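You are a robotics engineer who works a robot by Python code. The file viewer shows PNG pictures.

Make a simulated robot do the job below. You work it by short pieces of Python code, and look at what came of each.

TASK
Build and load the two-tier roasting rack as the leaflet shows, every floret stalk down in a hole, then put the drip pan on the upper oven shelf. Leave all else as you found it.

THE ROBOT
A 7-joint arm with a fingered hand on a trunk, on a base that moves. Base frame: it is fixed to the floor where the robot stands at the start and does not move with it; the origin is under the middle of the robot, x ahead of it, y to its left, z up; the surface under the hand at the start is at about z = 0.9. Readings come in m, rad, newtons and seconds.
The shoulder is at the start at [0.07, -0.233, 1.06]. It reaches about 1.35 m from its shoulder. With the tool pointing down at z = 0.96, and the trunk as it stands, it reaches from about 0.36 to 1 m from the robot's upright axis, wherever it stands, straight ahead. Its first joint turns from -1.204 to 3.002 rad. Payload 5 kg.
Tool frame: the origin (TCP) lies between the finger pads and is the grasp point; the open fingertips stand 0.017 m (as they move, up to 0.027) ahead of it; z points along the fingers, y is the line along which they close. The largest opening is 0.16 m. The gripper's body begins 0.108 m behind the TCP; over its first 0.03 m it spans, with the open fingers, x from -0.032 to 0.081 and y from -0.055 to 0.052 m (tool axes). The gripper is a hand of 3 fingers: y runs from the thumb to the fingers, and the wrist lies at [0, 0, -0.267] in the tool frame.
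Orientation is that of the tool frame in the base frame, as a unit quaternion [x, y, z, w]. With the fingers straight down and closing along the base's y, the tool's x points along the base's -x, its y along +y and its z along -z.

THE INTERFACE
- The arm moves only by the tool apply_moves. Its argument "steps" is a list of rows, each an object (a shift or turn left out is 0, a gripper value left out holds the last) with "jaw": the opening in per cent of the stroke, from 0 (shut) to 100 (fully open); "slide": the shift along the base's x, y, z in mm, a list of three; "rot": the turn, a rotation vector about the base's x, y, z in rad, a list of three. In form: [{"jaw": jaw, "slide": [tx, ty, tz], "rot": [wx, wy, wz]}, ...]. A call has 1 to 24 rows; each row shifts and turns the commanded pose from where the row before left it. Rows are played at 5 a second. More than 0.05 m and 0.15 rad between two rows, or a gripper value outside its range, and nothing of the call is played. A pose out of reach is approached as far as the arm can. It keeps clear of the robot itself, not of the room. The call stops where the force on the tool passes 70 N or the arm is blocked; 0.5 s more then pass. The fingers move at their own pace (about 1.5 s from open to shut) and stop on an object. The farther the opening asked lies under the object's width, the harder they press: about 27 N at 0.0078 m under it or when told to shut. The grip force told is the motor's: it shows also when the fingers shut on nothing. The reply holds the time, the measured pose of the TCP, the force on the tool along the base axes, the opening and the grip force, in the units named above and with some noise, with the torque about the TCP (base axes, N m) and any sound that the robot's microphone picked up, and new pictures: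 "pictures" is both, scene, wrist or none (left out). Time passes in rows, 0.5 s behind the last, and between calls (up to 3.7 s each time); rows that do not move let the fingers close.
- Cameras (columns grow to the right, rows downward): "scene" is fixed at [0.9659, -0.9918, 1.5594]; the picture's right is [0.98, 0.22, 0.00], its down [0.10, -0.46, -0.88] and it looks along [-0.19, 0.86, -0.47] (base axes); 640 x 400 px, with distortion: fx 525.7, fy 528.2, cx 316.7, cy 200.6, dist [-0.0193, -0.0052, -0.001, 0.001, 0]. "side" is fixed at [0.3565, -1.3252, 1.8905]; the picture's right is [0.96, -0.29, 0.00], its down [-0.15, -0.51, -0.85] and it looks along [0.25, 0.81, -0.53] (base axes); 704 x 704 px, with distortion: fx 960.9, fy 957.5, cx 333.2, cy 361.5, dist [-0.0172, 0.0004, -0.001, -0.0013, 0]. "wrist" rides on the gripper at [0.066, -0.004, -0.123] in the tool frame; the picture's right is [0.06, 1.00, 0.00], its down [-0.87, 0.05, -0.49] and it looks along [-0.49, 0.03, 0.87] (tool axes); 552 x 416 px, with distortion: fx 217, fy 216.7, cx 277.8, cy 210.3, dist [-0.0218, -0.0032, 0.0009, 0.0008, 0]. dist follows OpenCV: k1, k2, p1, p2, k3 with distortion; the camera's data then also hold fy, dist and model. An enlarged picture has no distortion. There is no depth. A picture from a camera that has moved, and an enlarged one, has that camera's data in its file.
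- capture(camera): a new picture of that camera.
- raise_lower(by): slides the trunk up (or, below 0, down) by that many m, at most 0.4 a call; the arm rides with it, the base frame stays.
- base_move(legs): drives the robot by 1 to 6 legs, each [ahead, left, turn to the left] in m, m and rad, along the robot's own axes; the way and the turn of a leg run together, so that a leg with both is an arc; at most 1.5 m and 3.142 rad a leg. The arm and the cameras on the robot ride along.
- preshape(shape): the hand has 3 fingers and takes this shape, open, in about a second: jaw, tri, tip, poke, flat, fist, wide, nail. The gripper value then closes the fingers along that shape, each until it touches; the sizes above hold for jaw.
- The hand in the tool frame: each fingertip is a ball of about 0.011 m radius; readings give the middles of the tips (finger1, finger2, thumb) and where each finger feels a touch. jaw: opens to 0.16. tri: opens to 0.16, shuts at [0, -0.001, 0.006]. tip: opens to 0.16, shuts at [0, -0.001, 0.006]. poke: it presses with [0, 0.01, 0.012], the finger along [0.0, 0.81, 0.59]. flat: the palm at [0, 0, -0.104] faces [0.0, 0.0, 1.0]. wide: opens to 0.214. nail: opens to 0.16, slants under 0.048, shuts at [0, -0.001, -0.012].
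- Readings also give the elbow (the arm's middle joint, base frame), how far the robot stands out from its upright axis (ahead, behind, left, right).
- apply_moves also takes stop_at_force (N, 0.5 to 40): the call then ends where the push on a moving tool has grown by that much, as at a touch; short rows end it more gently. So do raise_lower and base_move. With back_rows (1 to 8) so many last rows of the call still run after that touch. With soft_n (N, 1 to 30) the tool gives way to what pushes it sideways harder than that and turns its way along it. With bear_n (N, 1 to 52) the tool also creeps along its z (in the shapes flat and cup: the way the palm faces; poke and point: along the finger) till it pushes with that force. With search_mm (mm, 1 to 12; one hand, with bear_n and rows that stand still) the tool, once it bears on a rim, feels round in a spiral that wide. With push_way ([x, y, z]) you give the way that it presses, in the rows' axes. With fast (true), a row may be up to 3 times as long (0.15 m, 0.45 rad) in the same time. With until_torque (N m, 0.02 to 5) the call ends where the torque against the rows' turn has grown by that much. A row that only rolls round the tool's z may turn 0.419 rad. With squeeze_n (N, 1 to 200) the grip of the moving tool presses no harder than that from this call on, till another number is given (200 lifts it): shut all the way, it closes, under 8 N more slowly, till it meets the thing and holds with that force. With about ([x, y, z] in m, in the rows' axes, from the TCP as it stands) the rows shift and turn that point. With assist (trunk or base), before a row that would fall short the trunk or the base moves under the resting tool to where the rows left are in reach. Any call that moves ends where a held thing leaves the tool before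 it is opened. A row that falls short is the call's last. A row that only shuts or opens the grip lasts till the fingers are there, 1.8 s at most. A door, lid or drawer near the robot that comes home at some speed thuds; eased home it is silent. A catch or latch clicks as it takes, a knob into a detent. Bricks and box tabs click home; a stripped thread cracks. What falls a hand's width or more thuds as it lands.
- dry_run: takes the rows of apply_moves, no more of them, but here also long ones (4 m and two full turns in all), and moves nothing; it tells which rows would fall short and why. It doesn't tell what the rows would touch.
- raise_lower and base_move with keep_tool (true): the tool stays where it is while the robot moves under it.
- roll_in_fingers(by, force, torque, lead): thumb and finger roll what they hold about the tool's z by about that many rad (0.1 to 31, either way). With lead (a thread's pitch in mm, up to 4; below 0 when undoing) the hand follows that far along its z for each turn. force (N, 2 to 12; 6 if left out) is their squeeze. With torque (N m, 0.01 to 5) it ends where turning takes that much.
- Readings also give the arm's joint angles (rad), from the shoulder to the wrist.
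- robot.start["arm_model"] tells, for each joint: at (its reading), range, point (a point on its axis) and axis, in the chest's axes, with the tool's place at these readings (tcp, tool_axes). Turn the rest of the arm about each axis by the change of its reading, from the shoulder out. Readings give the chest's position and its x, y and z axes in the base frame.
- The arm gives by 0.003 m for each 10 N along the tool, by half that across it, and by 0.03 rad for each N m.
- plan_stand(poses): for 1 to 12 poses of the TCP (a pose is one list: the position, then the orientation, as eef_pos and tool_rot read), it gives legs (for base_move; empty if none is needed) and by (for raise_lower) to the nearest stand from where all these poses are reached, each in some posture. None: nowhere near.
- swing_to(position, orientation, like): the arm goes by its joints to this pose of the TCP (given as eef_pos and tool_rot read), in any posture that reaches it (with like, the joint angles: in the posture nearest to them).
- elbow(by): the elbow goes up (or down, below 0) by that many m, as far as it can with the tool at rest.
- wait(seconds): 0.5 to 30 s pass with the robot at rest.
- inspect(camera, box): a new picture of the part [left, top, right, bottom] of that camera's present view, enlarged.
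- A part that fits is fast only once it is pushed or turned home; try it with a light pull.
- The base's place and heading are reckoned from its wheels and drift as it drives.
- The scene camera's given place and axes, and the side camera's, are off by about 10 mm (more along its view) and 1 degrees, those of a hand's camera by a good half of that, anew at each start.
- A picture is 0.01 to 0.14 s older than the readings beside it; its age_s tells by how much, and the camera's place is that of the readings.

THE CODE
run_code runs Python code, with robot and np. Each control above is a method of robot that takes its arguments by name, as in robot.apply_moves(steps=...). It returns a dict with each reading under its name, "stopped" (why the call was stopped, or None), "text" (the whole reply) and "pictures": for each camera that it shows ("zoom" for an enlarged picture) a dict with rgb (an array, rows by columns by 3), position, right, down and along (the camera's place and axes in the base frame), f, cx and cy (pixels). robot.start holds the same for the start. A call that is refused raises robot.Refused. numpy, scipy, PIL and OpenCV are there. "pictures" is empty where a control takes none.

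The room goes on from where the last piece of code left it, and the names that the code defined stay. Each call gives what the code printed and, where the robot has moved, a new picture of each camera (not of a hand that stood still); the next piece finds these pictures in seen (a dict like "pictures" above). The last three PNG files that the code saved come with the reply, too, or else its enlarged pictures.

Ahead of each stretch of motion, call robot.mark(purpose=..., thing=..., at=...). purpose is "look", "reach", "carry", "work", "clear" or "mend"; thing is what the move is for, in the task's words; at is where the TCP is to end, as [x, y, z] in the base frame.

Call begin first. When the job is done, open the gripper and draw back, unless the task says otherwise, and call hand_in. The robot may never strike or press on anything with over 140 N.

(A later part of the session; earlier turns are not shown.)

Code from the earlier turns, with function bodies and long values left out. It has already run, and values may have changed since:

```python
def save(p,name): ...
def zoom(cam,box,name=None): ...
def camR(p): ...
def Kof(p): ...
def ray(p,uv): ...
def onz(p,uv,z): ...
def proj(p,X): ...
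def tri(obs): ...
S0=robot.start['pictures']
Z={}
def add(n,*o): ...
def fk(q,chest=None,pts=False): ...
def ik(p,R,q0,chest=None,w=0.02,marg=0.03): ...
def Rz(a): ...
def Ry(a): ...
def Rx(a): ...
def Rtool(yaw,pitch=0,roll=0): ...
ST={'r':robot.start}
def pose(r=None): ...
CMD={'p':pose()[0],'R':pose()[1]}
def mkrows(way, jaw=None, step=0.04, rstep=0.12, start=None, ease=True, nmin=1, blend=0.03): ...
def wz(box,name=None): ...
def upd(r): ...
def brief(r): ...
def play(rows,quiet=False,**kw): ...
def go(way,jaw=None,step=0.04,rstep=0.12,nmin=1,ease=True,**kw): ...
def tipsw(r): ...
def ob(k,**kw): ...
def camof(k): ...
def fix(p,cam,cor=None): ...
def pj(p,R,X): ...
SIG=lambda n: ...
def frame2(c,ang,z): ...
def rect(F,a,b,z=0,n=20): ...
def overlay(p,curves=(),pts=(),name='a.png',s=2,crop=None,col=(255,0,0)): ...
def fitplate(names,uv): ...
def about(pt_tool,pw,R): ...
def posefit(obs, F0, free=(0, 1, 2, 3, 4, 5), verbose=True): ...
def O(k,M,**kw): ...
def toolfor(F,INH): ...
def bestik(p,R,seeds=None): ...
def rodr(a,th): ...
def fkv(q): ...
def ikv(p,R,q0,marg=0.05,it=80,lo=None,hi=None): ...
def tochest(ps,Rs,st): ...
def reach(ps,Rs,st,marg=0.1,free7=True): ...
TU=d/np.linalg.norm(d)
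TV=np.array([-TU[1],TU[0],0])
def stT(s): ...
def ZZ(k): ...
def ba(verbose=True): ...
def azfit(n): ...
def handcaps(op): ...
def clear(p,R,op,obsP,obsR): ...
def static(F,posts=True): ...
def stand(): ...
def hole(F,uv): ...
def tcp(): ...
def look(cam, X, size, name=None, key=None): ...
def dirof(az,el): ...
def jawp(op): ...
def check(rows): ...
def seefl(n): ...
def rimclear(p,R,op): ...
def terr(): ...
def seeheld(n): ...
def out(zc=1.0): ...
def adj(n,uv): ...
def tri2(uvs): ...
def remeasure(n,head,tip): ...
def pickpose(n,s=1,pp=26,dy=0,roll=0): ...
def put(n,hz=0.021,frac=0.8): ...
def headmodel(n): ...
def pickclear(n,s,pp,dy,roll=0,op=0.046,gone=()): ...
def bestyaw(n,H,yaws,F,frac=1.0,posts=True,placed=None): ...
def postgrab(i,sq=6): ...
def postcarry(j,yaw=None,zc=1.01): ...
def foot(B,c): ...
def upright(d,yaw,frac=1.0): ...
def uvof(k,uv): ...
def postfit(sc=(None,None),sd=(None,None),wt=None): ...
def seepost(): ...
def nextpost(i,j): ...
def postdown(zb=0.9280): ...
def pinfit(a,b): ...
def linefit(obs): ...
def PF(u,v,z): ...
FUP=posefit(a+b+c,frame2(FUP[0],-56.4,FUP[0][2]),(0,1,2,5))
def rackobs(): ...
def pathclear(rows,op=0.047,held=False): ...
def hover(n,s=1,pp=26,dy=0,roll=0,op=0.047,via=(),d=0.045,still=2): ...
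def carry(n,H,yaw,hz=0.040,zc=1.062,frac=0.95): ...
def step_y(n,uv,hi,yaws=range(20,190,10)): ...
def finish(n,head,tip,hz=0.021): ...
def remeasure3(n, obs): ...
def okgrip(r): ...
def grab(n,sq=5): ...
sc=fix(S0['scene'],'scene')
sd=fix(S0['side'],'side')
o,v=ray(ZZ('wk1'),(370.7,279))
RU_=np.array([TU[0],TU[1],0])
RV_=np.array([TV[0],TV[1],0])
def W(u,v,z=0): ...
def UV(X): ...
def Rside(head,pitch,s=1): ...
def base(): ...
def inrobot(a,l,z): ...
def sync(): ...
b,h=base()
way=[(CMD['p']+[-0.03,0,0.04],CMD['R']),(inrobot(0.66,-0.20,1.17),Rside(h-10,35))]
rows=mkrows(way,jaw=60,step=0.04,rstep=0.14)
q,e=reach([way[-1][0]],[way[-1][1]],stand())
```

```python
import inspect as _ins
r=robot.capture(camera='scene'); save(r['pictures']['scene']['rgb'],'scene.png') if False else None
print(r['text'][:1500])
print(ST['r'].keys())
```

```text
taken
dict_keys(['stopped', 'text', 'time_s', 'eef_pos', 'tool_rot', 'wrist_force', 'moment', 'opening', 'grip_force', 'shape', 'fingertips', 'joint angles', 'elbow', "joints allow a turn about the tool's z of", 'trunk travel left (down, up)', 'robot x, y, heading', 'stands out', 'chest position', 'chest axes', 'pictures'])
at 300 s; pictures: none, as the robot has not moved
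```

```python
a=robot.capture(camera='scene')['pictures']['scene']; b=robot.capture(camera='side')['pictures']['side']; c=robot.capture(camera='wrist')['pictures']['wrist']
from PIL import Image
Image.fromarray(a['rgb']).resize((1280,800),Image.LANCZOS).save('a.png')
Image.fromarray(b['rgb']).save('b.png')
Image.fromarray(c['rgb']).resize((1104,832),Image.LANCZOS).save('c.png')
print(ST['r']['text'])
print(list(Z.keys()))
```

```text
time_s: 300.0
eef_pos: [0.6368, 0.0524, 1.1002]
tool_rot: [-0.488, 0.847, -0.1, -0.185]
wrist_force: [0.4, -0.2, 0.5]
moment: [0.0, 0.05, -0.01]
opening: 0.0403
grip_force: 0.0
shape: jaw
fingertips: [[0.0145, 0.0316, 0.0056], [-0.0147, 0.0303, 0.0068], [0.0003, -0.0338, 0.0051]]
joint angles: [2.117, 0.675, -2.372, 2.094, -1.34, 0.426, 0.607]
elbow: [0.656, -0.1873, 1.657]
joints allow a turn about the tool's z of: [2.269, -3.491]
trunk travel left (down, up): [-0.833, 0.107]
robot x, y, heading: [-0.0138, 0.1104, 0.458]
stands out: [0.711, 0.28, 0.28, 0.668]
chest position: [-0.0063, 0.1064, 1.4424]
chest axes: [[0.8963, 0.4435, -0.0041], [-0.4435, 0.8963, 0.004], [0.0055, -0.0018, 1.0]]
['side_pl', 'side_pan', 'side_fl', 'sc_pl', 'sc_pan', 'sc_fl', 'w0', 'side_h0', 'sc_h0', 'w0full', 'w0L', 'w0a', 'w0b', 'w0c', 'w1full', 'w1a', 'w1b', 'w1c', 'w1d', 'side_h1', 'sc_h1', 'w2full', 'w2a', 'w2b', 'side_h2', 'sc_h2', 'w2c', 't', 'side_a', 'wa', 'w3', 'side_3', 'sc_a', 'w4', 'side_4', 'sc_4', 'sc_f1', 'sc_f2', 'wh1', 'w5a', 'w5b', 'w5c', 'side_h5', 'side_f5a', 'side_f5b', 'sc_f5', 'wf', 'w6', 'sc_t', 'side_t', 'w7', 'w8', 'sc_p', 'side_p', 'w9', 'sc_q', 'side_q', 'w9b', 'wp', 'side_r', 'sc_r', 'w10a', 'w10b', 'w10c', 'sc_hd', 'wk1', 'wk2', 'w11', 'side_done', 'sc_done']
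at 300 s; pictures: a.png, b.png, c.png
```

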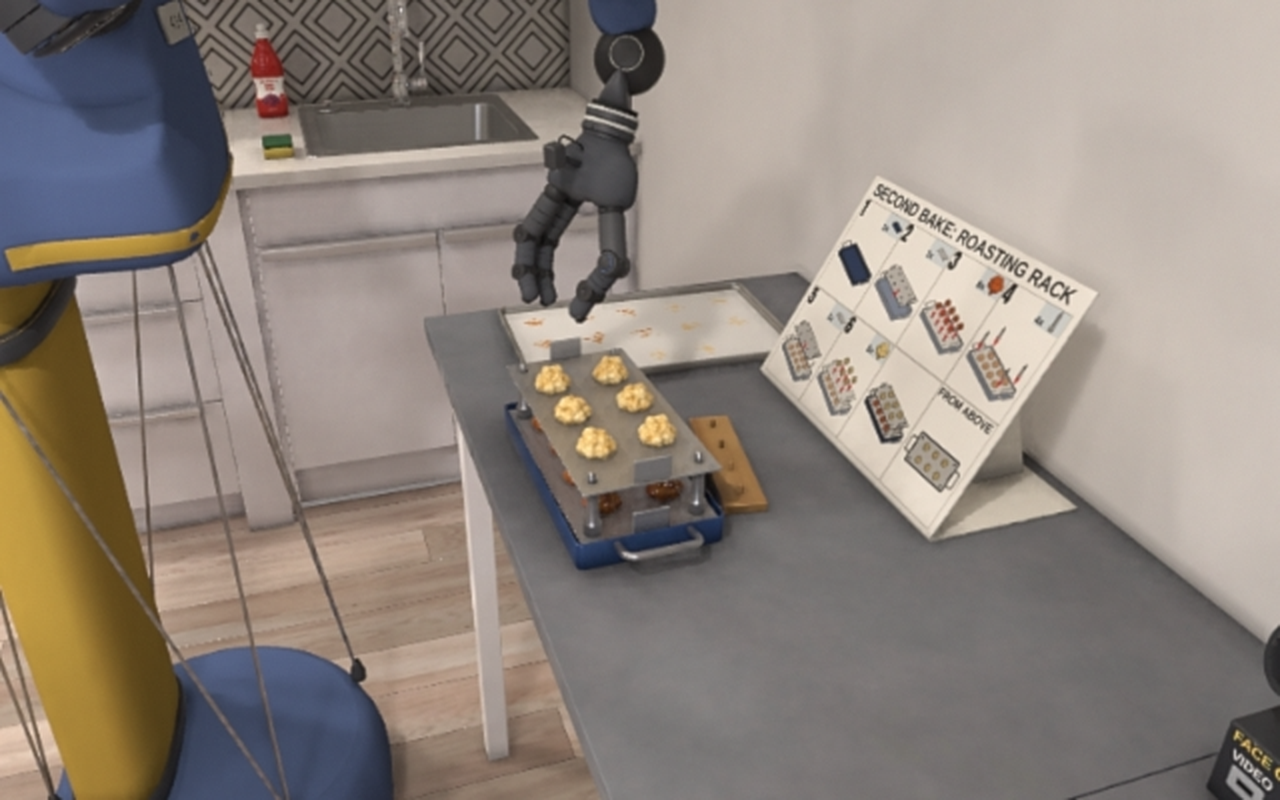

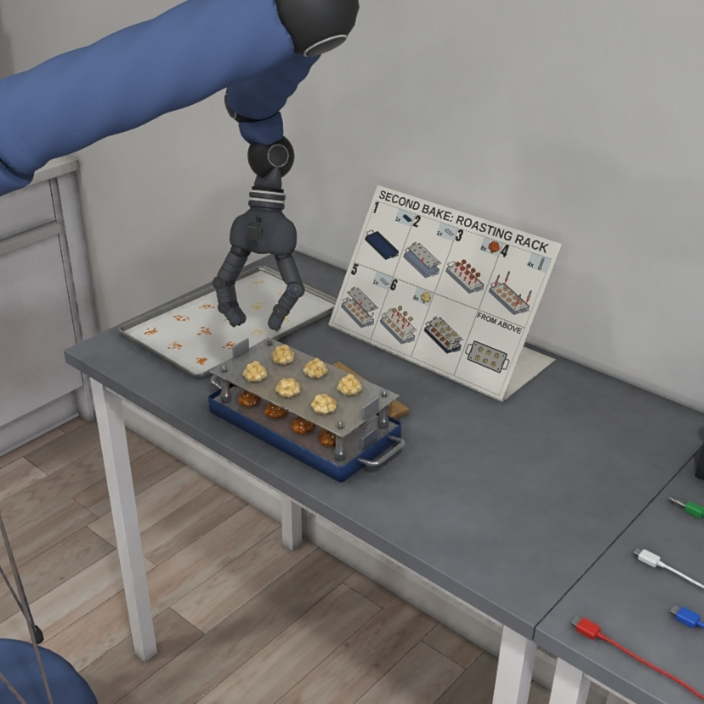

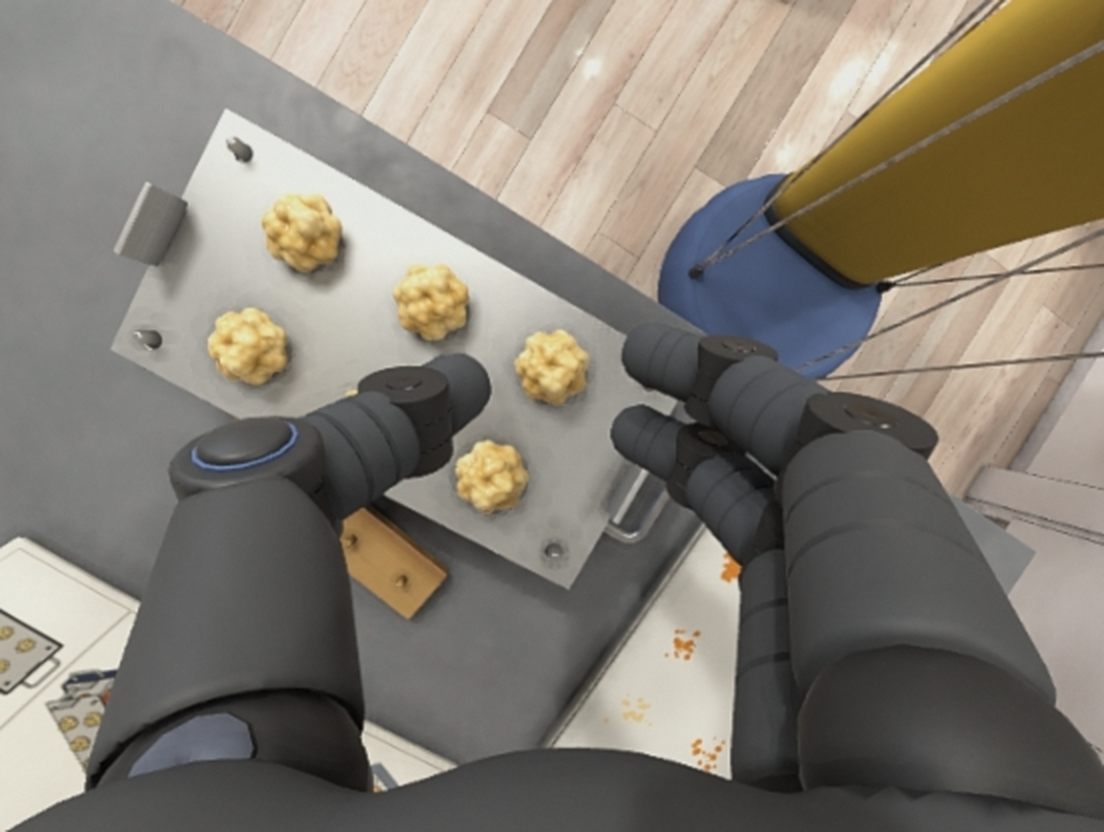

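```python
h=np.degrees(0.458)
print(base(), stand())
for (a,l,z,dh,pt) in [(0.75,-0.15,1.15,-10,35),(0.72,-0.15,1.12,-10,45),(0.80,-0.15,1.15,-10,25),(0.75,-0.05,1.15,0,35),(0.85,-0.1,1.15,-5,15)]:
    p=inrobot(a,l,z); R=Rside(h+dh,pt)
    q,e=reach([p],[R],stand())
    print((a,l,z,dh,pt),np.round(q,2),np.round(e,4))
    rows=mkrows([(p,R)],jaw=100)
    print(len(rows)); check(rows)
print(robot.start['arm_model'])
```

```text
(array([-0.0138,  0.1104,  0.    ]), np.float64(26.241467016991706)) (-0.0063, 0.1064, np.float64(26.241467016991706), 0.38359999999999994)
(0.75, -0.15, 1.15, -10, 35) [[ 2.08  0.26 -2.38  2.3  -1.3  -0.84  0.68]] [0.]
13
(0.72, -0.15, 1.12, -10, 45) [[ 2.07  0.34 -2.33  2.31 -1.2  -0.71  0.52]] [0.]
12
(0.8, -0.15, 1.15, -10, 25) [[ 2.04  0.17 -2.47  2.2  -1.37 -1.    0.8 ]] [0.0043]
15
(0.75, -0.05, 1.15, 0, 35) [[ 2.07  0.17 -2.32  2.26 -1.2  -0.86  0.53]] [0.]
14
(0.85, -0.1, 1.15, -5, 15) [[ 1.43  0.64 -1.75  2.11 -0.78 -1.53 -0.62]] [0.]
16
{'at': [2.3246, -0.12252, -1.60099, 1.53449, -1.46049, 0.7484, 1.68791], 'range': [[-1.15192, 2.96706], [-0.40143, 2.56563], [-2.56563, 2.56563], [0.03491, 2.51327], [-1.46608, 1.46608], [-2.00713, 2.00713], [-3.00197, 3.00197]], 'point': [[0.0659, -0.1449, 0.0008], [0.0659, -0.2328, 0.0009], [0.1874, -0.2122, 0.1158], [0.4683, -0.1266, 0.3799], [0.4778, 0.299, 0.3712], [0.542, 0.3065, 0.3026], [0.5424, 0.3065, 0.2476]], 'axis': [[0.0, -1.0, 0.0004], [0.6872, -0.0003, -0.7265], [0.721, 0.1225, 0.682], [-0.6896, 0.0303, 0.7236], [0.723, 0.0864, 0.6854], [-0.1174, 0.9931, -0.0013], [0.0069, -0.0005, -1.0]], 'slides': [False, False, False, False, False, False, False], 'tcp': [0.5438, 0.3064, 0.0358], 'tool_axes': [[-1.0, -0.0005, -0.0069], [-0.0005, 1.0, -0.0005], [0.0069, -0.0005, -1.0]]}
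at 300 s; pictures: scene, wrist, side
```

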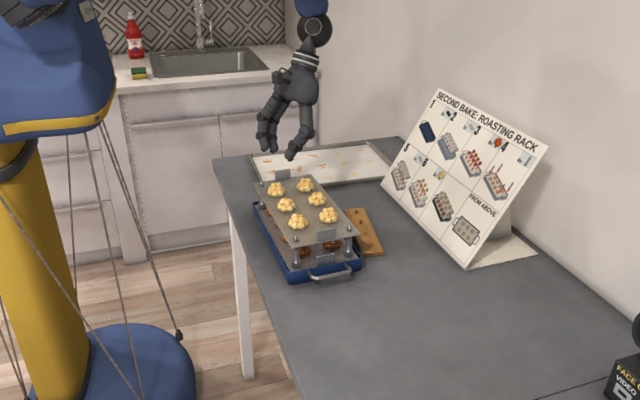

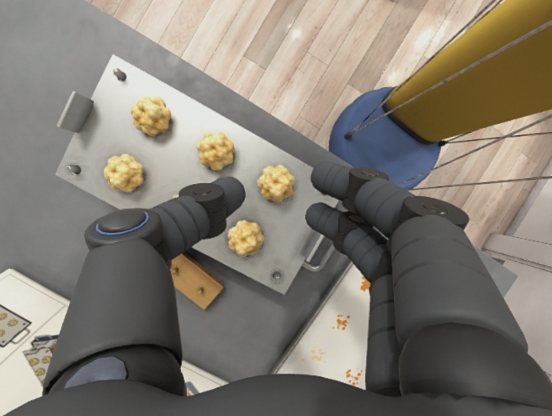

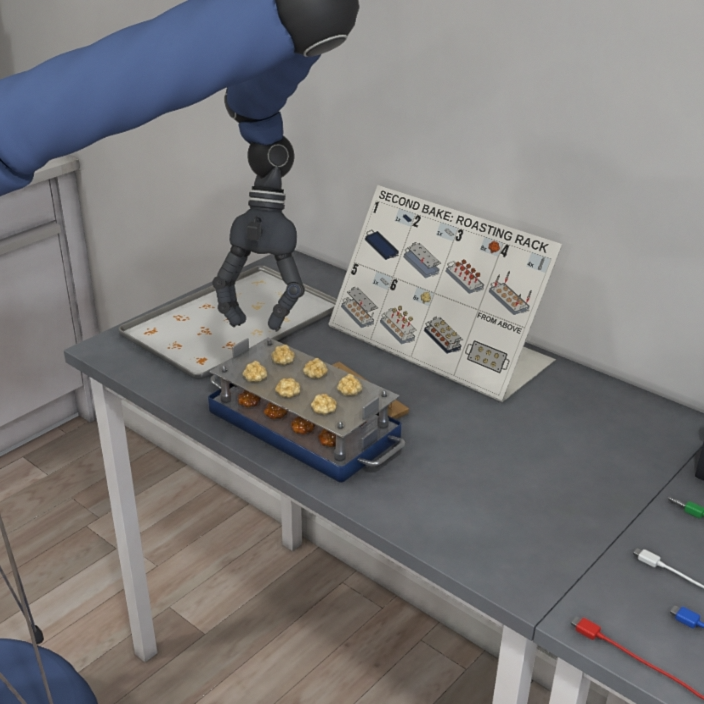

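```python
p=inrobot(0.75,-0.05,1.15); R=Rside(h,35)
rows=mkrows([(p,R)],jaw=100); print(check(rows))
for k in ['w0','w0full','w0L','w0a','w0b','w0c','w1full','w3','w4','w6','w7','w8','w9','w11']:
    z=Z[k]; print(k,z['rgb'].shape,np.round(z['position'],2),np.round(z['along'],2))
ims=[Image.fromarray(Z[k]['rgb']).resize((552,416)) for k in ['w0full','w1full','w2full','w3','w4','w6','w7','w8','w9']]
M=Image.new('RGB',(552*3,416*3))
for i,im in enumerate(ims): M.paste(im,((i%3)*552,(i//3)*416))
M.save('a.png')
```

```text
True
w0 (417, 552, 3) [0.49 0.3  1.21] [ 0.49  0.03 -0.87]
w0full (416, 552, 3) [0.49 0.3  1.21] [ 0.49  0.03 -0.87]
w0L (417, 552, 3) [0.49 0.3  1.21] [ 0.49  0.03 -0.87]
w0a (417, 552, 3) [0.49 0.3  1.21] [ 0.49  0.03 -0.87]
w0b (417, 552, 3) [0.49 0.3  1.21] [ 0.49  0.03 -0.87]
w0c (417, 552, 3) [0.49 0.3  1.21] [ 0.49  0.03 -0.87]
w1full (416, 552, 3) [ 0.62 -0.01  1.21] [ 0.44  0.21 -0.87]
w3 (417, 552, 3) [ 0.84 -0.29  1.11] [ 0.32 -0.37 -0.87]
w4 (417, 552, 3) [0.66 0.06 1.11] [ 0.29 -0.39 -0.87]
w6 (417, 552, 3) [0.51 0.42 1.11] [-0.01  0.04 -1.  ]
w7 (417, 552, 3) [0.58 0.45 1.11] [-0.    0.04 -1.  ]
w8 (417, 552, 3) [0.6  0.5  1.11] [-0.05 -0.   -1.  ]
w9 (417, 552, 3) [0.83 0.07 1.14] [-0.21  0.45 -0.87]
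w11 (417, 552, 3) [0.71 0.52 1.11] [ 0.02  0.07 -1.  ]
at 300 s; pictures: scene, wrist, side, a.png
```

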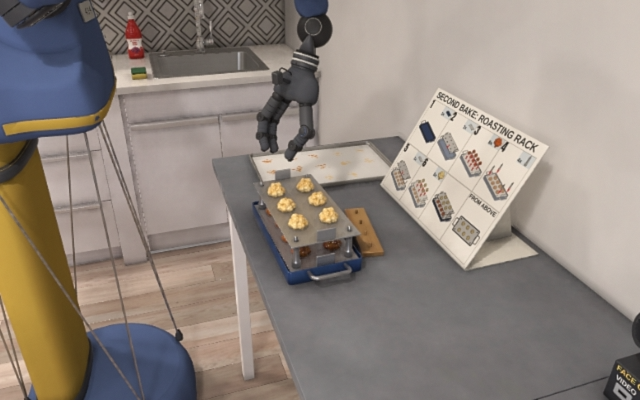

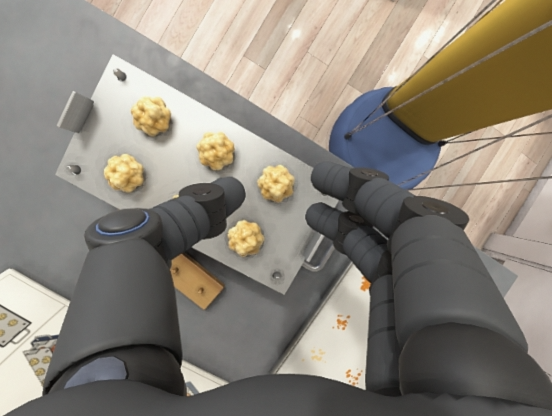

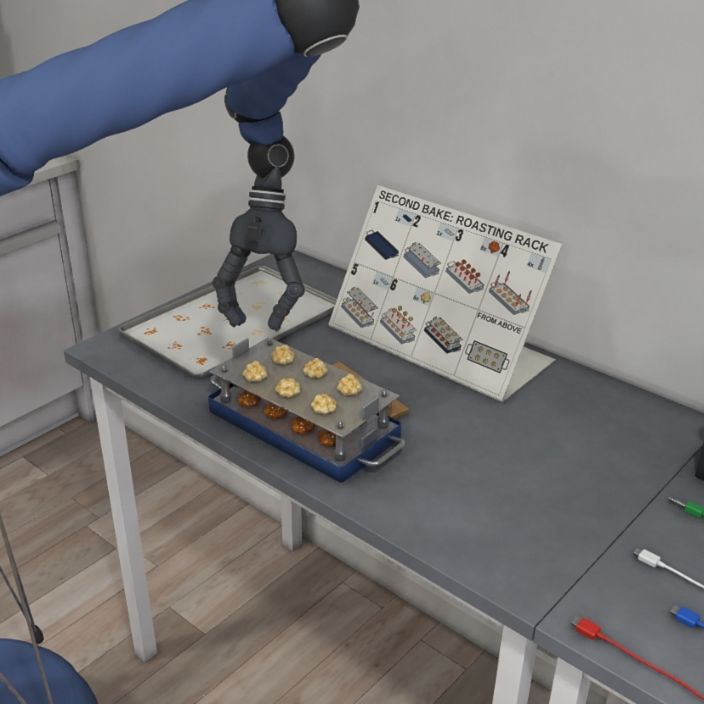

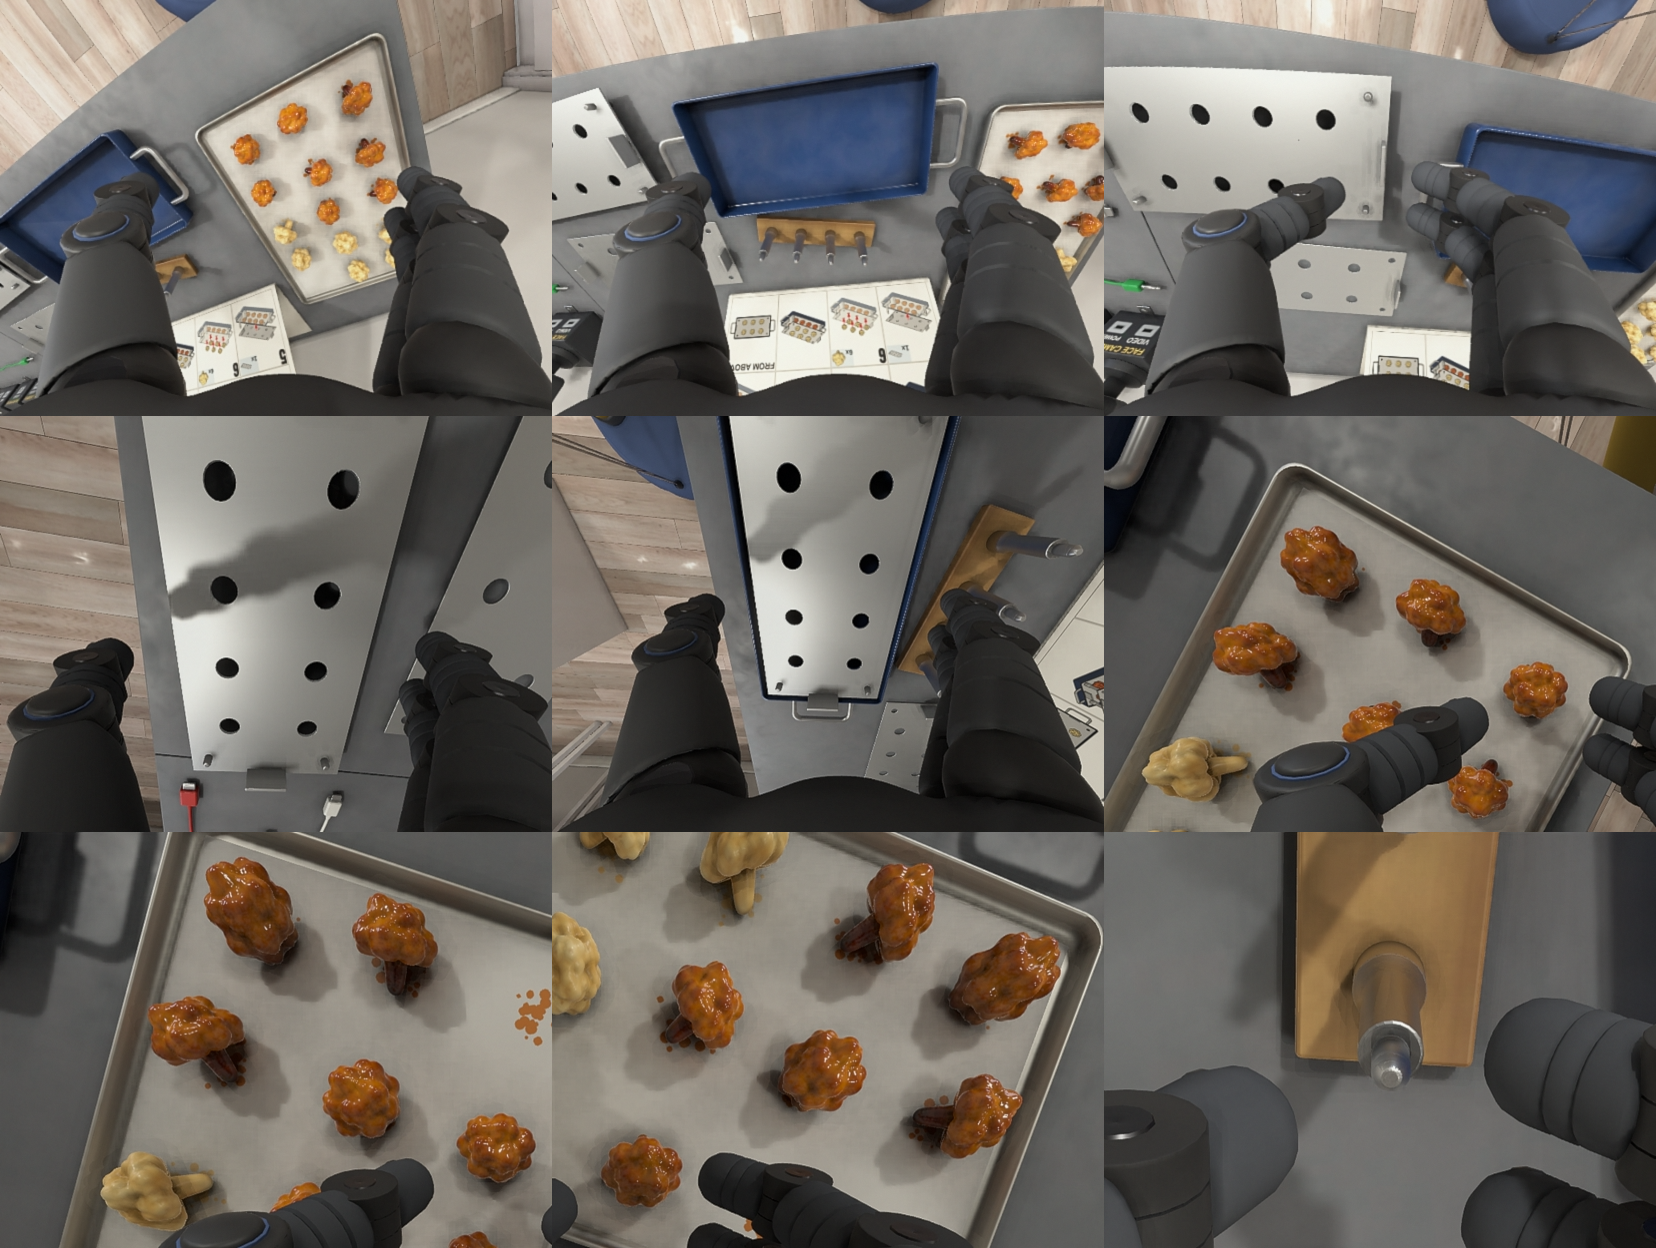

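```python
p=inrobot(0.75,-0.05,1.17); R=Rside(h,35)
p0,R0=pose()
from scipy.spatial.transform import Rotation as Rot, Slerp
def slerp(Ra,Rb,t): return Ra@Rot.from_rotvec(Rot.from_matrix(Ra.T@Rb).as_rotvec()*t).as_matrix()
way=[(p0+0.3*(p-p0)+np.array([0,0,0.05]),slerp(R0,R,0.3)),(p,R)]
rows=mkrows(way,jaw=100)
print(len(rows),check(rows),pathclear(rows,0.16))
robot.mark(purpose='reach',thing='oven door handle',at=list(map(float,W(-0.92,-1.15,0.75))))
r=play(rows)
r=robot.base_move(legs=[[0,0,np.radians(135)]]); upd(r); CMD['p'],CMD['R']=pose(r); print(r['text'])
```

```text
14 True [75, 94, 113, 130, 136, 137, 140, 144, 153, 165, 177, 189, 200, 206]
t 303.2 p [0.6797 0.3971 1.1701] err mm [-1.3 -0.1  0.1] rot [-0.    0.38 -0.21] F [0.2, -0.5, 0.3] M [-0.03, -0.02, 0.03] open 0.1593 grip 0.1 stop None
    joint angles: [2.1, 0.199, -2.281, 2.288, -1.239, -0.831, 0.539] | joints allow a turn about the tool's z of: [2.443, -3.491]
time_s: 309.0
eef_pos: [-0.7148, 0.3813, 1.1705]
tool_rot: [0.718, 0.522, -0.272, -0.371]
wrist_force: [0.0, -0.2, 0.8]
moment: [-0.02, 0.0, 0.02]
opening: 0.1593
grip_force: 0.1
shape: jaw
fingertips: [[0.0151, 0.0913, 0.0074], [-0.0149, 0.0899, 0.0064], [-0.0003, -0.0919, 0.0053]]
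joint angles: [2.1, 0.199, -2.281, 2.288, -1.239, -0.831, 0.539]
elbow: [-0.4572, 0.5783, 1.7073]
trunk travel left (down, up): [-0.835, 0.105]
robot x, y, heading: [-0.0151, 0.1127, 2.838]
stands out: [0.823, 0.28, 0.28, 0.418]
chest position: [-0.0194, 0.1128, 1.4444]
chest axes: [[-0.954, 0.2997, -0.0046], [-0.2998, -0.954, 0.0019], [-0.0038, 0.0032, 1.0]]
at 309 s; pictures: scene, wrist, side
```

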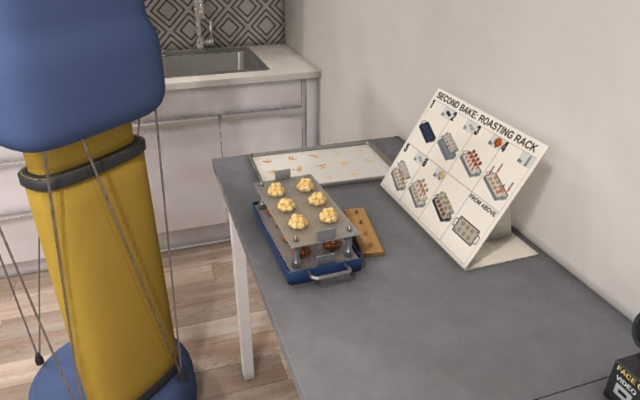

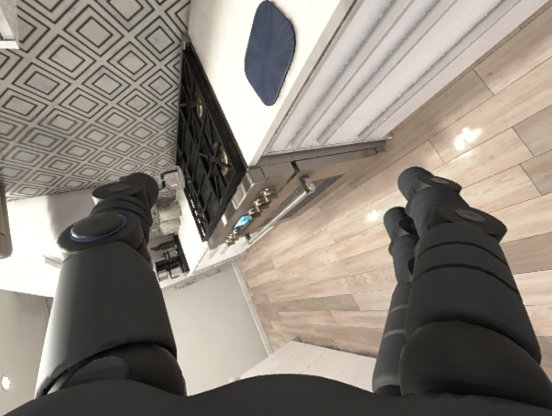

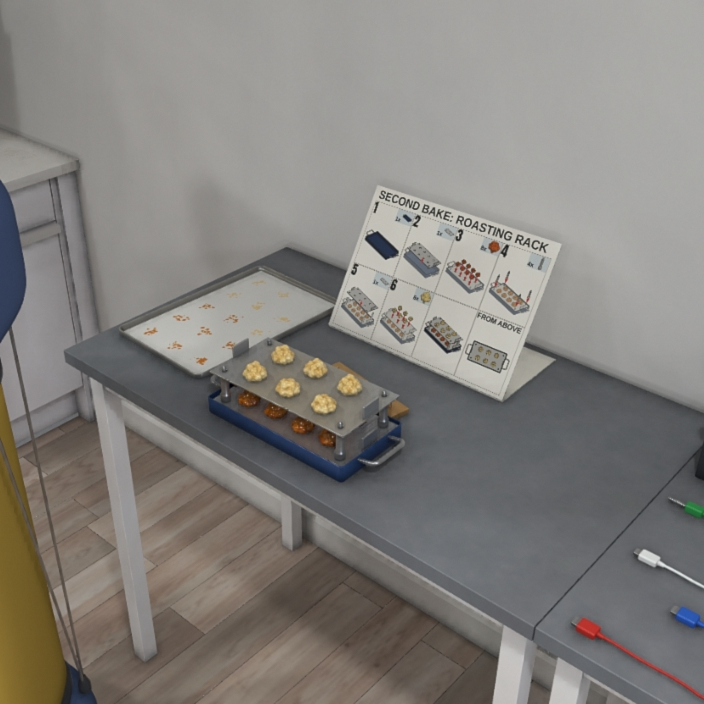

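```python
Z['o1full']=robot.capture(camera='wrist')['pictures']['wrist']
z=robot.inspect(camera='wrist',box=[190,110,400,268])['pictures']['zoom']; Z['o1']=z
z2=robot.inspect(camera='wrist',box=[200,240,432,415])['pictures']['zoom']; Z['o1b']=z2
def up(p,s=2):  # rotate so that world-up is up
    return Image.fromarray(p['rgb']).resize((p['rgb'].shape[1]*s,p['rgb'].shape[0]*s),Image.LANCZOS)
up(z).save('a.png'); up(z2).save('b.png'); up(Z['o1full']).rotate(-90,expand=True).save('c.png')
print({k:v for k,v in z.items() if k!='rgb'})
```

```text
{'position': array([-0.5996,  0.4155,  1.2452]), 'right': array([ 0.5664, -0.1195, -0.8154]), 'down': array([ 0.1462, -0.9592,  0.2421]), 'along': array([-0.8111, -0.2563, -0.5258]), 'f': 563.6, 'cx': 230.6, 'cy': 265.3, 'age_s': 0.027}
at 309 s; pictures: a.png, b.png, c.png
```

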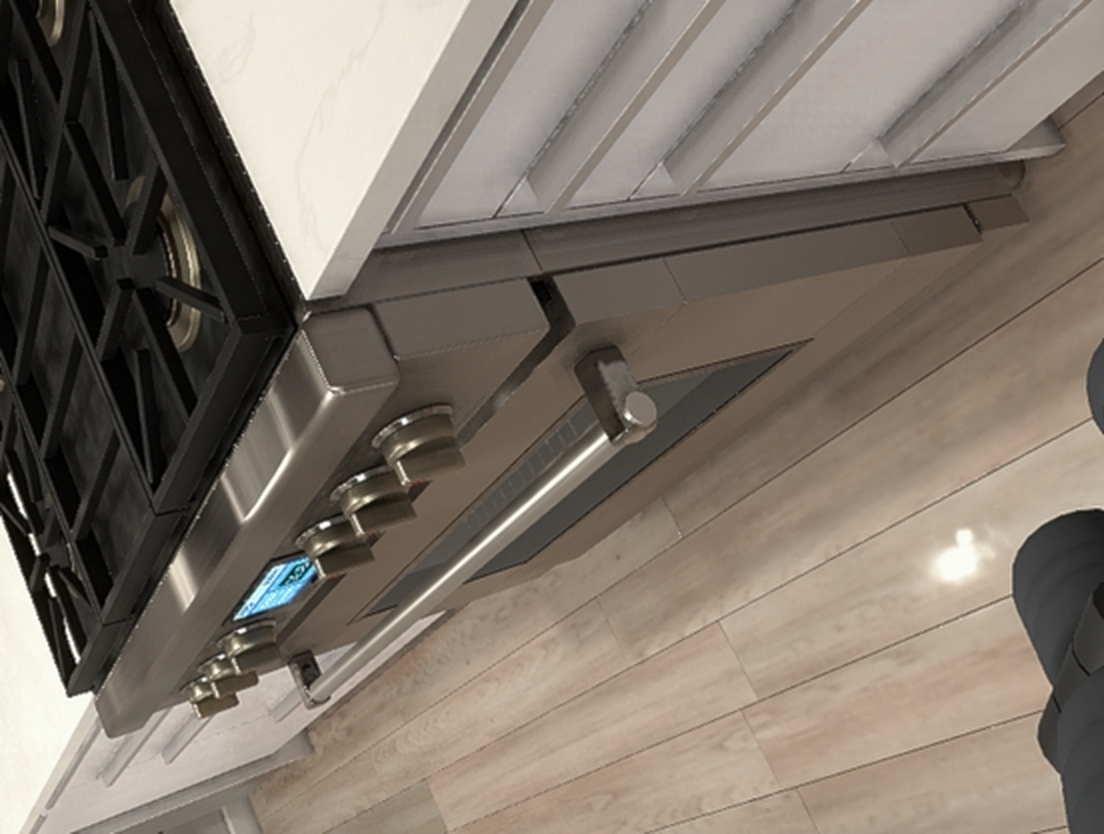

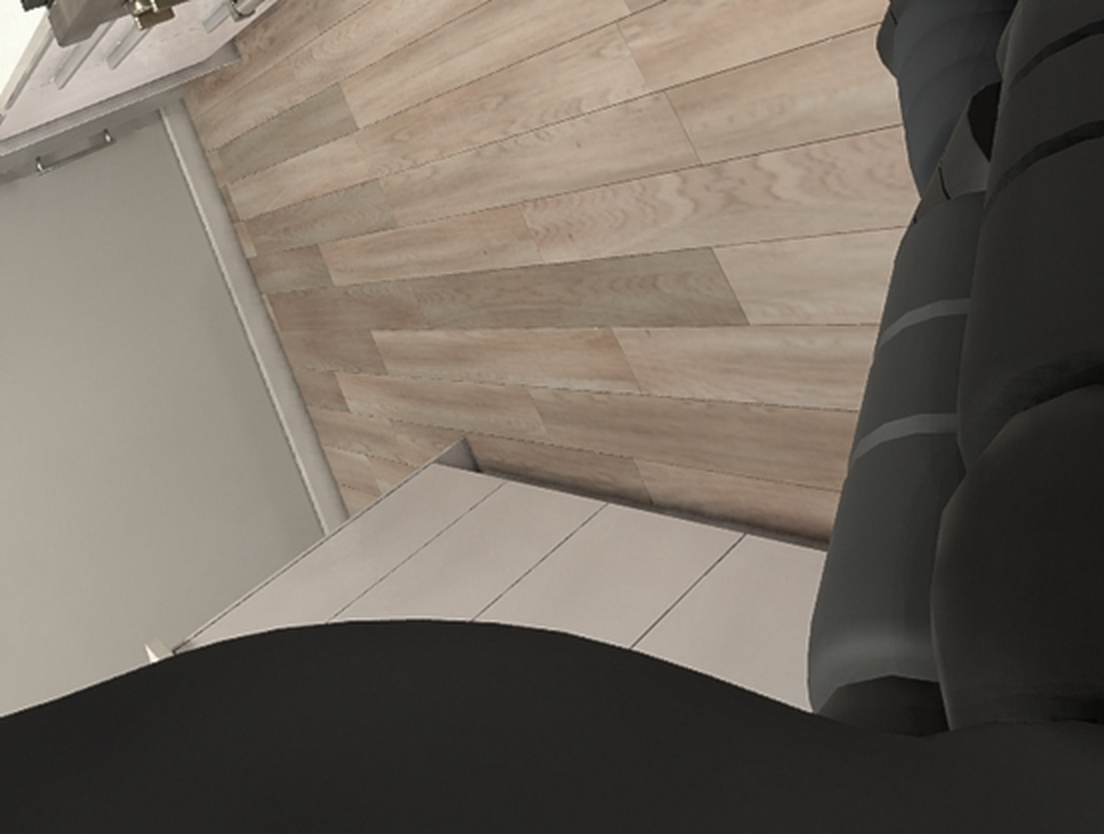

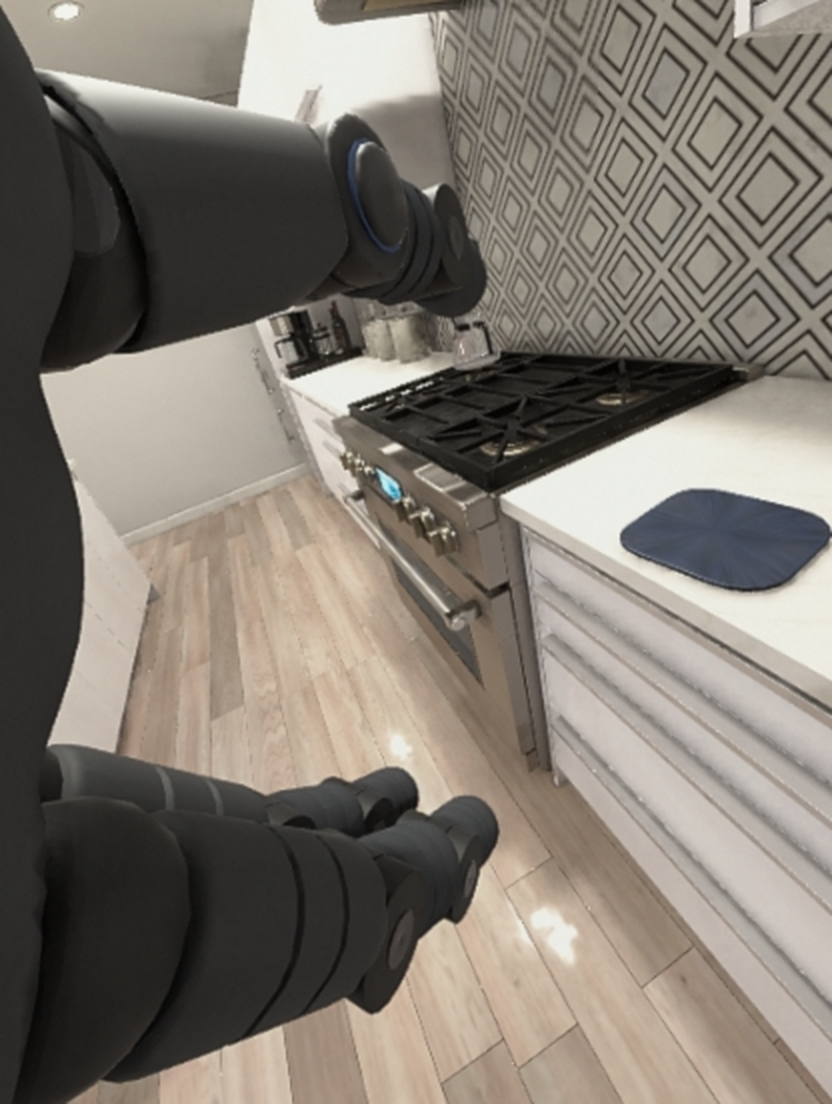

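```python
A=fix(Z['o1'],'wrist'); B=fix(Z['o1b'],'wrist')
def P2(c,uv,z,s=2): 
    X=onz(c,((uv[0]+0.5)/s-0.5,(uv[1]+0.5)/s-0.5),z); return np.round(np.r_[UV(X)[:2],z],3)
def onplane(c,uv,axis,val,s=2):
    d=ray(c,((uv[0]+0.5)/s-0.5,(uv[1]+0.5)/s-0.5)); 
    if isinstance(d,tuple): d=d[1]
    o=np.array(c['position']); n={'U':np.r_[RU_[:2],0],'V':np.r_[RV_[:2],0]}[axis]
    t=(val-o@n)/(d@n); X=o+t*d; return np.round(np.r_[UV(X)[:2],X[2]],3)
print('cam',UV(A['position']))
print('island toe',P2(B,(478,472),0),P2(B,(650,503),0),P2(B,(826,552),0),'corner',P2(B,(466,440),0))
print('far wall',P2(B,(185,100),0),P2(B,(345,515),0))
print('counter corner',P2(A,(305,300),0.92),P2(A,(466,2),0.92), 'cab foot',P2(A,(1063,152),0))
print('range leg',P2(A,(1020,185),0))
print('planks',P2(A,(720,622),0),P2(A,(1102,428),0),P2(A,(430,782),0))
```

```text
cam [-0.6639 -0.2931  1.2483]
island toe [ 0.377 -2.996  0.   ] [ 0.351 -2.268  0.   ] [ 0.367 -1.816  0.   ] corner [ 0.29  -2.987  0.   ]
far wall [-0.921 -4.16   0.   ] [ 0.679 -4.192  0.   ]
counter corner [-0.972 -0.855  0.92 ] [-0.976 -0.618  0.92 ] cab foot [-1.003 -0.853  0.   ]
range leg [-1.003 -0.908  0.   ]
planks [-0.73  -1.649  0.   ] [-0.728 -0.968  0.   ] [-0.705 -2.828  0.   ]
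at 309 s; pictures: none, as the robot has not moved
```

```python
for Vs in (-0.862,-0.88):
    print('V',Vs)
    for n,uv in [('bullnose top front',(330,390)),('bull bottom front',(398,380)),('panel bottom front',(549,328)),('panel bottom back',(528,280)),('door top back',(555,275)),('door top front',(576,322)),('door bottom back',(963,207)),('door bottom front',(982,240)),('kick bottom front',(1028,220)),('body seam',(525,232))]:
        print('  ',n,onplane(A,uv,'V',Vs))
print('handle end',[onplane(A,(639,409),'V',v) for v in (-0.87,-0.89,-0.91,-0.93)])
for Uf in (-0.91,-0.925):
    print('U',Uf,'bracket root',onplane(A,(600,365),'U',Uf),'far bracket root',onplane(A,(303,665),'U',Uf),'window',onplane(A,(812,340),'U',Uf),onplane(A,(348,620),'U',Uf),'door far bottom',onplane(A,(552,572),'U',Uf))
for Uf in (-0.84,-0.855,-0.87):
    print('handle',Uf,onplane(A,(639,409),'U',Uf),onplane(A,(318,695),'U',Uf))
```

```text
V -0.862
   bullnose top front [-0.913 -0.862  0.926]
   bull bottom front [-0.91  -0.862  0.878]
   panel bottom front [-0.925 -0.862  0.745]
   panel bottom back [-0.964 -0.862  0.743]
   door top back [-0.964 -0.862  0.718]
   door top front [-0.925 -0.862  0.72 ]
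   door bottom back [-0.964 -0.862  0.207]
   door bottom front [-0.926 -0.862  0.208]
   kick bottom front [-0.938 -0.862  0.116]
   body seam [-1.002 -0.862  0.725]
V -0.88
   bullnose top front [-0.921 -0.88   0.916]
   bull bottom front [-0.918 -0.88   0.866]
   panel bottom front [-0.933 -0.88   0.729]
   panel bottom back [-0.973 -0.88   0.727]
   door top back [-0.974 -0.88   0.701]
   door top front [-0.933 -0.88   0.703]
   door bottom back [-0.973 -0.88   0.174]
   door bottom front [-0.934 -0.88   0.175]
   kick bottom front [-0.946 -0.88   0.08 ]
   body seam [-1.013 -0.88   0.709]
handle end [array([-0.853, -0.87 ,  0.696]), array([-0.859, -0.89 ,  0.676]), array([-0.866, -0.91 ,  0.657]), array([-0.873, -0.93 ,  0.638])]
U -0.91 bracket root [-0.91  -0.915  0.669] far bracket root [-0.91  -1.784  0.626] window [-0.91  -0.975  0.352] [-0.91  -1.571  0.635] door far bottom [-0.91  -1.737  0.193]
U -0.925 bracket root [-0.925 -0.953  0.633] far bracket root [-0.925 -1.875  0.588] window [-0.925 -1.016  0.297] [-0.925 -1.649  0.598] door far bottom [-0.925 -1.825  0.128]
handle -0.84 [-0.84  -0.831  0.733] [-0.84  -1.617  0.692]
handle -0.855 [-0.855 -0.877  0.689] [-0.855 -1.73   0.645]
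handle -0.87 [-0.87  -0.922  0.646] [-0.87  -1.843  0.597]
at 309 s; pictures: none, as the robot has not moved
```

```python
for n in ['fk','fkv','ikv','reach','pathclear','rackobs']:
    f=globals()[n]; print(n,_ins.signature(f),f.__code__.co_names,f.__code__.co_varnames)
print(RU_,RV_)
print(handcaps(0.0)); print(handcaps(0.09))
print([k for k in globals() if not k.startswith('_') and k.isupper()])
```

```text
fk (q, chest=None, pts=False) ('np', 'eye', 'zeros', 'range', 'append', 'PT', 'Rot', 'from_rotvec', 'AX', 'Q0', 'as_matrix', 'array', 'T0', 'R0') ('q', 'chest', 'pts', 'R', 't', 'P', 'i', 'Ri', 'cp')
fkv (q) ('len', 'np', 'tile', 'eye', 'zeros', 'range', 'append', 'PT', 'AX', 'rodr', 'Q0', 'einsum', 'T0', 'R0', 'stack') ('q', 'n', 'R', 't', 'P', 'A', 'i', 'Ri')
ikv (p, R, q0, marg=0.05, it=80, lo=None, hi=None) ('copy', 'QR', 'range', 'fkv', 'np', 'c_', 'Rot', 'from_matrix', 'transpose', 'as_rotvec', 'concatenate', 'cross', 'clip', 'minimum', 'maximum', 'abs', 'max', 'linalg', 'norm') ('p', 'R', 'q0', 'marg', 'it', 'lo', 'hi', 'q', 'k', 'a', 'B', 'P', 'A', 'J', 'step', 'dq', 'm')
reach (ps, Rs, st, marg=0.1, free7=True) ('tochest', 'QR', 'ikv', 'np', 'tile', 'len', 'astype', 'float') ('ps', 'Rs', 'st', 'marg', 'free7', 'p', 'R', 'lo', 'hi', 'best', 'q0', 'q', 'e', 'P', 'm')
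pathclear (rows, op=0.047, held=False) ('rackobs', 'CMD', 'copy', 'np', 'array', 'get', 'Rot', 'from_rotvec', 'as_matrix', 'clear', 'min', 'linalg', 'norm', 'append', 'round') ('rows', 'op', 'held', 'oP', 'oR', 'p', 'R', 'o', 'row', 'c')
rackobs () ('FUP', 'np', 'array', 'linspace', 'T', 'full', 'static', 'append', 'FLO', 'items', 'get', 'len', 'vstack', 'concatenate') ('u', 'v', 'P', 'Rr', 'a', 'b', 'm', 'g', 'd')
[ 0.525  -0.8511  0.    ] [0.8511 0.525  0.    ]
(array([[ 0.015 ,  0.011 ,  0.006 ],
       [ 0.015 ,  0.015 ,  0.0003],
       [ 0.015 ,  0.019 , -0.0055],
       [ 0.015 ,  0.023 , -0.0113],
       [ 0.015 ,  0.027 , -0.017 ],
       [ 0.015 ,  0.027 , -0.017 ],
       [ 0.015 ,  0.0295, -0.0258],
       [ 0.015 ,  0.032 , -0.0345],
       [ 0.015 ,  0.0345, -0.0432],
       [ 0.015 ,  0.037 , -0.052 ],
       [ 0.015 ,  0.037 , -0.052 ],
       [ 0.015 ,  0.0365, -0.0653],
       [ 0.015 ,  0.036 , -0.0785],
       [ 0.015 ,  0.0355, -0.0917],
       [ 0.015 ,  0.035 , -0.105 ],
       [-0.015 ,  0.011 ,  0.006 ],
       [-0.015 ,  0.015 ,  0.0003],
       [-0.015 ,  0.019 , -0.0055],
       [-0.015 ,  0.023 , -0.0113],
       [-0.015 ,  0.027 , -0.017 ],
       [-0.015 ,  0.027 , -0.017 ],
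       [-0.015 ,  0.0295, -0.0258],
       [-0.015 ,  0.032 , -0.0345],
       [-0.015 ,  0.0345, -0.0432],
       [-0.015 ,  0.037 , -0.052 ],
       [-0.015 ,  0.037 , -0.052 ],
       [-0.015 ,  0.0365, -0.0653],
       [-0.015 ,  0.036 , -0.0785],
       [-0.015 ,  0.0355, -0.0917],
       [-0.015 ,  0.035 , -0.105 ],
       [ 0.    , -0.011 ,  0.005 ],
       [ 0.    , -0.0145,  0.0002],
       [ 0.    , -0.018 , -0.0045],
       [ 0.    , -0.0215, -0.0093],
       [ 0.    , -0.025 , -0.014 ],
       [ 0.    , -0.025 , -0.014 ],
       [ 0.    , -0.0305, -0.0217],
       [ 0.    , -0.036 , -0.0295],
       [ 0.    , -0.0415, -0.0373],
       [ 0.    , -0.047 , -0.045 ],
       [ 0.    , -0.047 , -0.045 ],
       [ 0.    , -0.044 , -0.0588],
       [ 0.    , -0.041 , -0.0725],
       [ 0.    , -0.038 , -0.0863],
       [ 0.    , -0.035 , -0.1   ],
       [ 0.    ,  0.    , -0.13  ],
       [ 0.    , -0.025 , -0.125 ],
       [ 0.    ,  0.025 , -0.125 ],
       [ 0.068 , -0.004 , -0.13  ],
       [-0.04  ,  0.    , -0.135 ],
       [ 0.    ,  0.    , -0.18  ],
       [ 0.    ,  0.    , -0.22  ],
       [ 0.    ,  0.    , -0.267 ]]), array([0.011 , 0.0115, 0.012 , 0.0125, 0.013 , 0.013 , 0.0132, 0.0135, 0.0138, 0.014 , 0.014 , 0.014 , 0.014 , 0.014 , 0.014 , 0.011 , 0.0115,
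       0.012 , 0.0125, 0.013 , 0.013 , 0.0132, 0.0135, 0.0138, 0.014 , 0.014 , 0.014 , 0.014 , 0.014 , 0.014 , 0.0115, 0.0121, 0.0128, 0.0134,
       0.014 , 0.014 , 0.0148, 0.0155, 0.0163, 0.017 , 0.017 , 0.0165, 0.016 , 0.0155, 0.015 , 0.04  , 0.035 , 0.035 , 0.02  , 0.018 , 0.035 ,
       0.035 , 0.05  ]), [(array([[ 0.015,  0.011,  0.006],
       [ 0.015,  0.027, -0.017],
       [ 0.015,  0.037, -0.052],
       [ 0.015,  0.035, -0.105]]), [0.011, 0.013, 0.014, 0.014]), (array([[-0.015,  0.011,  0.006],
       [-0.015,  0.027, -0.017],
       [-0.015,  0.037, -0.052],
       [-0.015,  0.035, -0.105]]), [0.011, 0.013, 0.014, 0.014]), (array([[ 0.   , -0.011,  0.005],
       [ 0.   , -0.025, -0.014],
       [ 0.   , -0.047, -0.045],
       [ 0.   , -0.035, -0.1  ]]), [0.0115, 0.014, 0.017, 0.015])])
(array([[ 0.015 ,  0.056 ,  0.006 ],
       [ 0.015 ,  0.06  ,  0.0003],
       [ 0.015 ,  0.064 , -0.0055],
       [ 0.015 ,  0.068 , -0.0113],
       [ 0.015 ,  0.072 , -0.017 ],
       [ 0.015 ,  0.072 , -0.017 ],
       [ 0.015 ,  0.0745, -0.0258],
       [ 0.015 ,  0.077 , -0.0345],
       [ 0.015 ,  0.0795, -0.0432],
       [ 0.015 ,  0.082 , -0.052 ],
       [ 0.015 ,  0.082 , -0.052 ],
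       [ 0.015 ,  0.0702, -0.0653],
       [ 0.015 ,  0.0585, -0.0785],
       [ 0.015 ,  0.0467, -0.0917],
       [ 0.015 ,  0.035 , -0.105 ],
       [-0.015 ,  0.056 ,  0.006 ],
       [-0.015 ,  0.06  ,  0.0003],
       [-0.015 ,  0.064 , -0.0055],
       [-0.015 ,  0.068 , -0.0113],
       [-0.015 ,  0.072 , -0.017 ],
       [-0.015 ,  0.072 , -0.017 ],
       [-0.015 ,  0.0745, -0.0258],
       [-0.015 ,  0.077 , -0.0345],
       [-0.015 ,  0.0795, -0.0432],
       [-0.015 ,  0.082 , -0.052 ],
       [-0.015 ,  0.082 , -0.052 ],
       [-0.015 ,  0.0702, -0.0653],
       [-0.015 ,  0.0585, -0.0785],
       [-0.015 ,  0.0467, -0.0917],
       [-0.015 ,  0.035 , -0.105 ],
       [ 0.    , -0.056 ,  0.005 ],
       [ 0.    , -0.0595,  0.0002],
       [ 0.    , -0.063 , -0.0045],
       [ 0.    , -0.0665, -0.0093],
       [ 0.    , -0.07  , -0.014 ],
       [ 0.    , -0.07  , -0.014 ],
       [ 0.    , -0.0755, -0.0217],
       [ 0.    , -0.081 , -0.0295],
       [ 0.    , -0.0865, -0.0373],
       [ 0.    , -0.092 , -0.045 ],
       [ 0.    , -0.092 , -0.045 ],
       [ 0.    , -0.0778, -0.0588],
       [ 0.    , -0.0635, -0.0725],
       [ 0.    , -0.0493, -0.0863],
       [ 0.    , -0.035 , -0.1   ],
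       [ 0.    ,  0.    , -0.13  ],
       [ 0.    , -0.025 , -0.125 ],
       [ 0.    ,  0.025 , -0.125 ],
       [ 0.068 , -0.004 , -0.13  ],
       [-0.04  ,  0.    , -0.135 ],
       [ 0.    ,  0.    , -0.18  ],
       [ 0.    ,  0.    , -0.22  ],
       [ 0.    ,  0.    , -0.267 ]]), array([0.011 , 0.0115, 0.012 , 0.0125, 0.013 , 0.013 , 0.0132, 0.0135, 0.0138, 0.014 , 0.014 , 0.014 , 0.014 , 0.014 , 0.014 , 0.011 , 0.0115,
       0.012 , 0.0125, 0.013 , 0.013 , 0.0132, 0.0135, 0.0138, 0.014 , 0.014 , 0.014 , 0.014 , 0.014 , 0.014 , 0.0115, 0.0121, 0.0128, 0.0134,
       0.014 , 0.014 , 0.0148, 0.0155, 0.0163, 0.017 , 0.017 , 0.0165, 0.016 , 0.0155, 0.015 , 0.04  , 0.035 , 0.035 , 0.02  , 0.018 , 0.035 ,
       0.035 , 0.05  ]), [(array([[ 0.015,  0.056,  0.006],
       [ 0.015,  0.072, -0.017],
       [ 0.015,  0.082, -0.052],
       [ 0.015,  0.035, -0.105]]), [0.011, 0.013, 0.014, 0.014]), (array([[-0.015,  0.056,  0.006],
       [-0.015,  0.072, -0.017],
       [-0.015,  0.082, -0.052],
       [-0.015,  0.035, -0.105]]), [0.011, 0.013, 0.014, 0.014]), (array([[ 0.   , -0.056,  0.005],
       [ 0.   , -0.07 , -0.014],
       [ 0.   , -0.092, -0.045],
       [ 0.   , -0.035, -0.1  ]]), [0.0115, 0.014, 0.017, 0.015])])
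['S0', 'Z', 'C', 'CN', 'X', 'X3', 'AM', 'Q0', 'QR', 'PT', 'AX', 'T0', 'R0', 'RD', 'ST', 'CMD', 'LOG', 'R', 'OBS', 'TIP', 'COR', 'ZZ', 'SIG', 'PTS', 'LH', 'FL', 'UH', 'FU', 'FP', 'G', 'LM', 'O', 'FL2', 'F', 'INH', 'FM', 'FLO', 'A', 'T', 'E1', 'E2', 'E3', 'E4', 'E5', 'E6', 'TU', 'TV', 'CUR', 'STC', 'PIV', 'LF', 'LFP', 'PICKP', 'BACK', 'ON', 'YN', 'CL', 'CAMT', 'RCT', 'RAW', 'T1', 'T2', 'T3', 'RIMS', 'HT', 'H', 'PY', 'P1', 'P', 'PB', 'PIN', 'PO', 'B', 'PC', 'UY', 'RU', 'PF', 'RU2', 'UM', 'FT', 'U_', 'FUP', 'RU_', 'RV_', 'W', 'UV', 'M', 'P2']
at 309 s; pictures: none, as the robot has not moved
```

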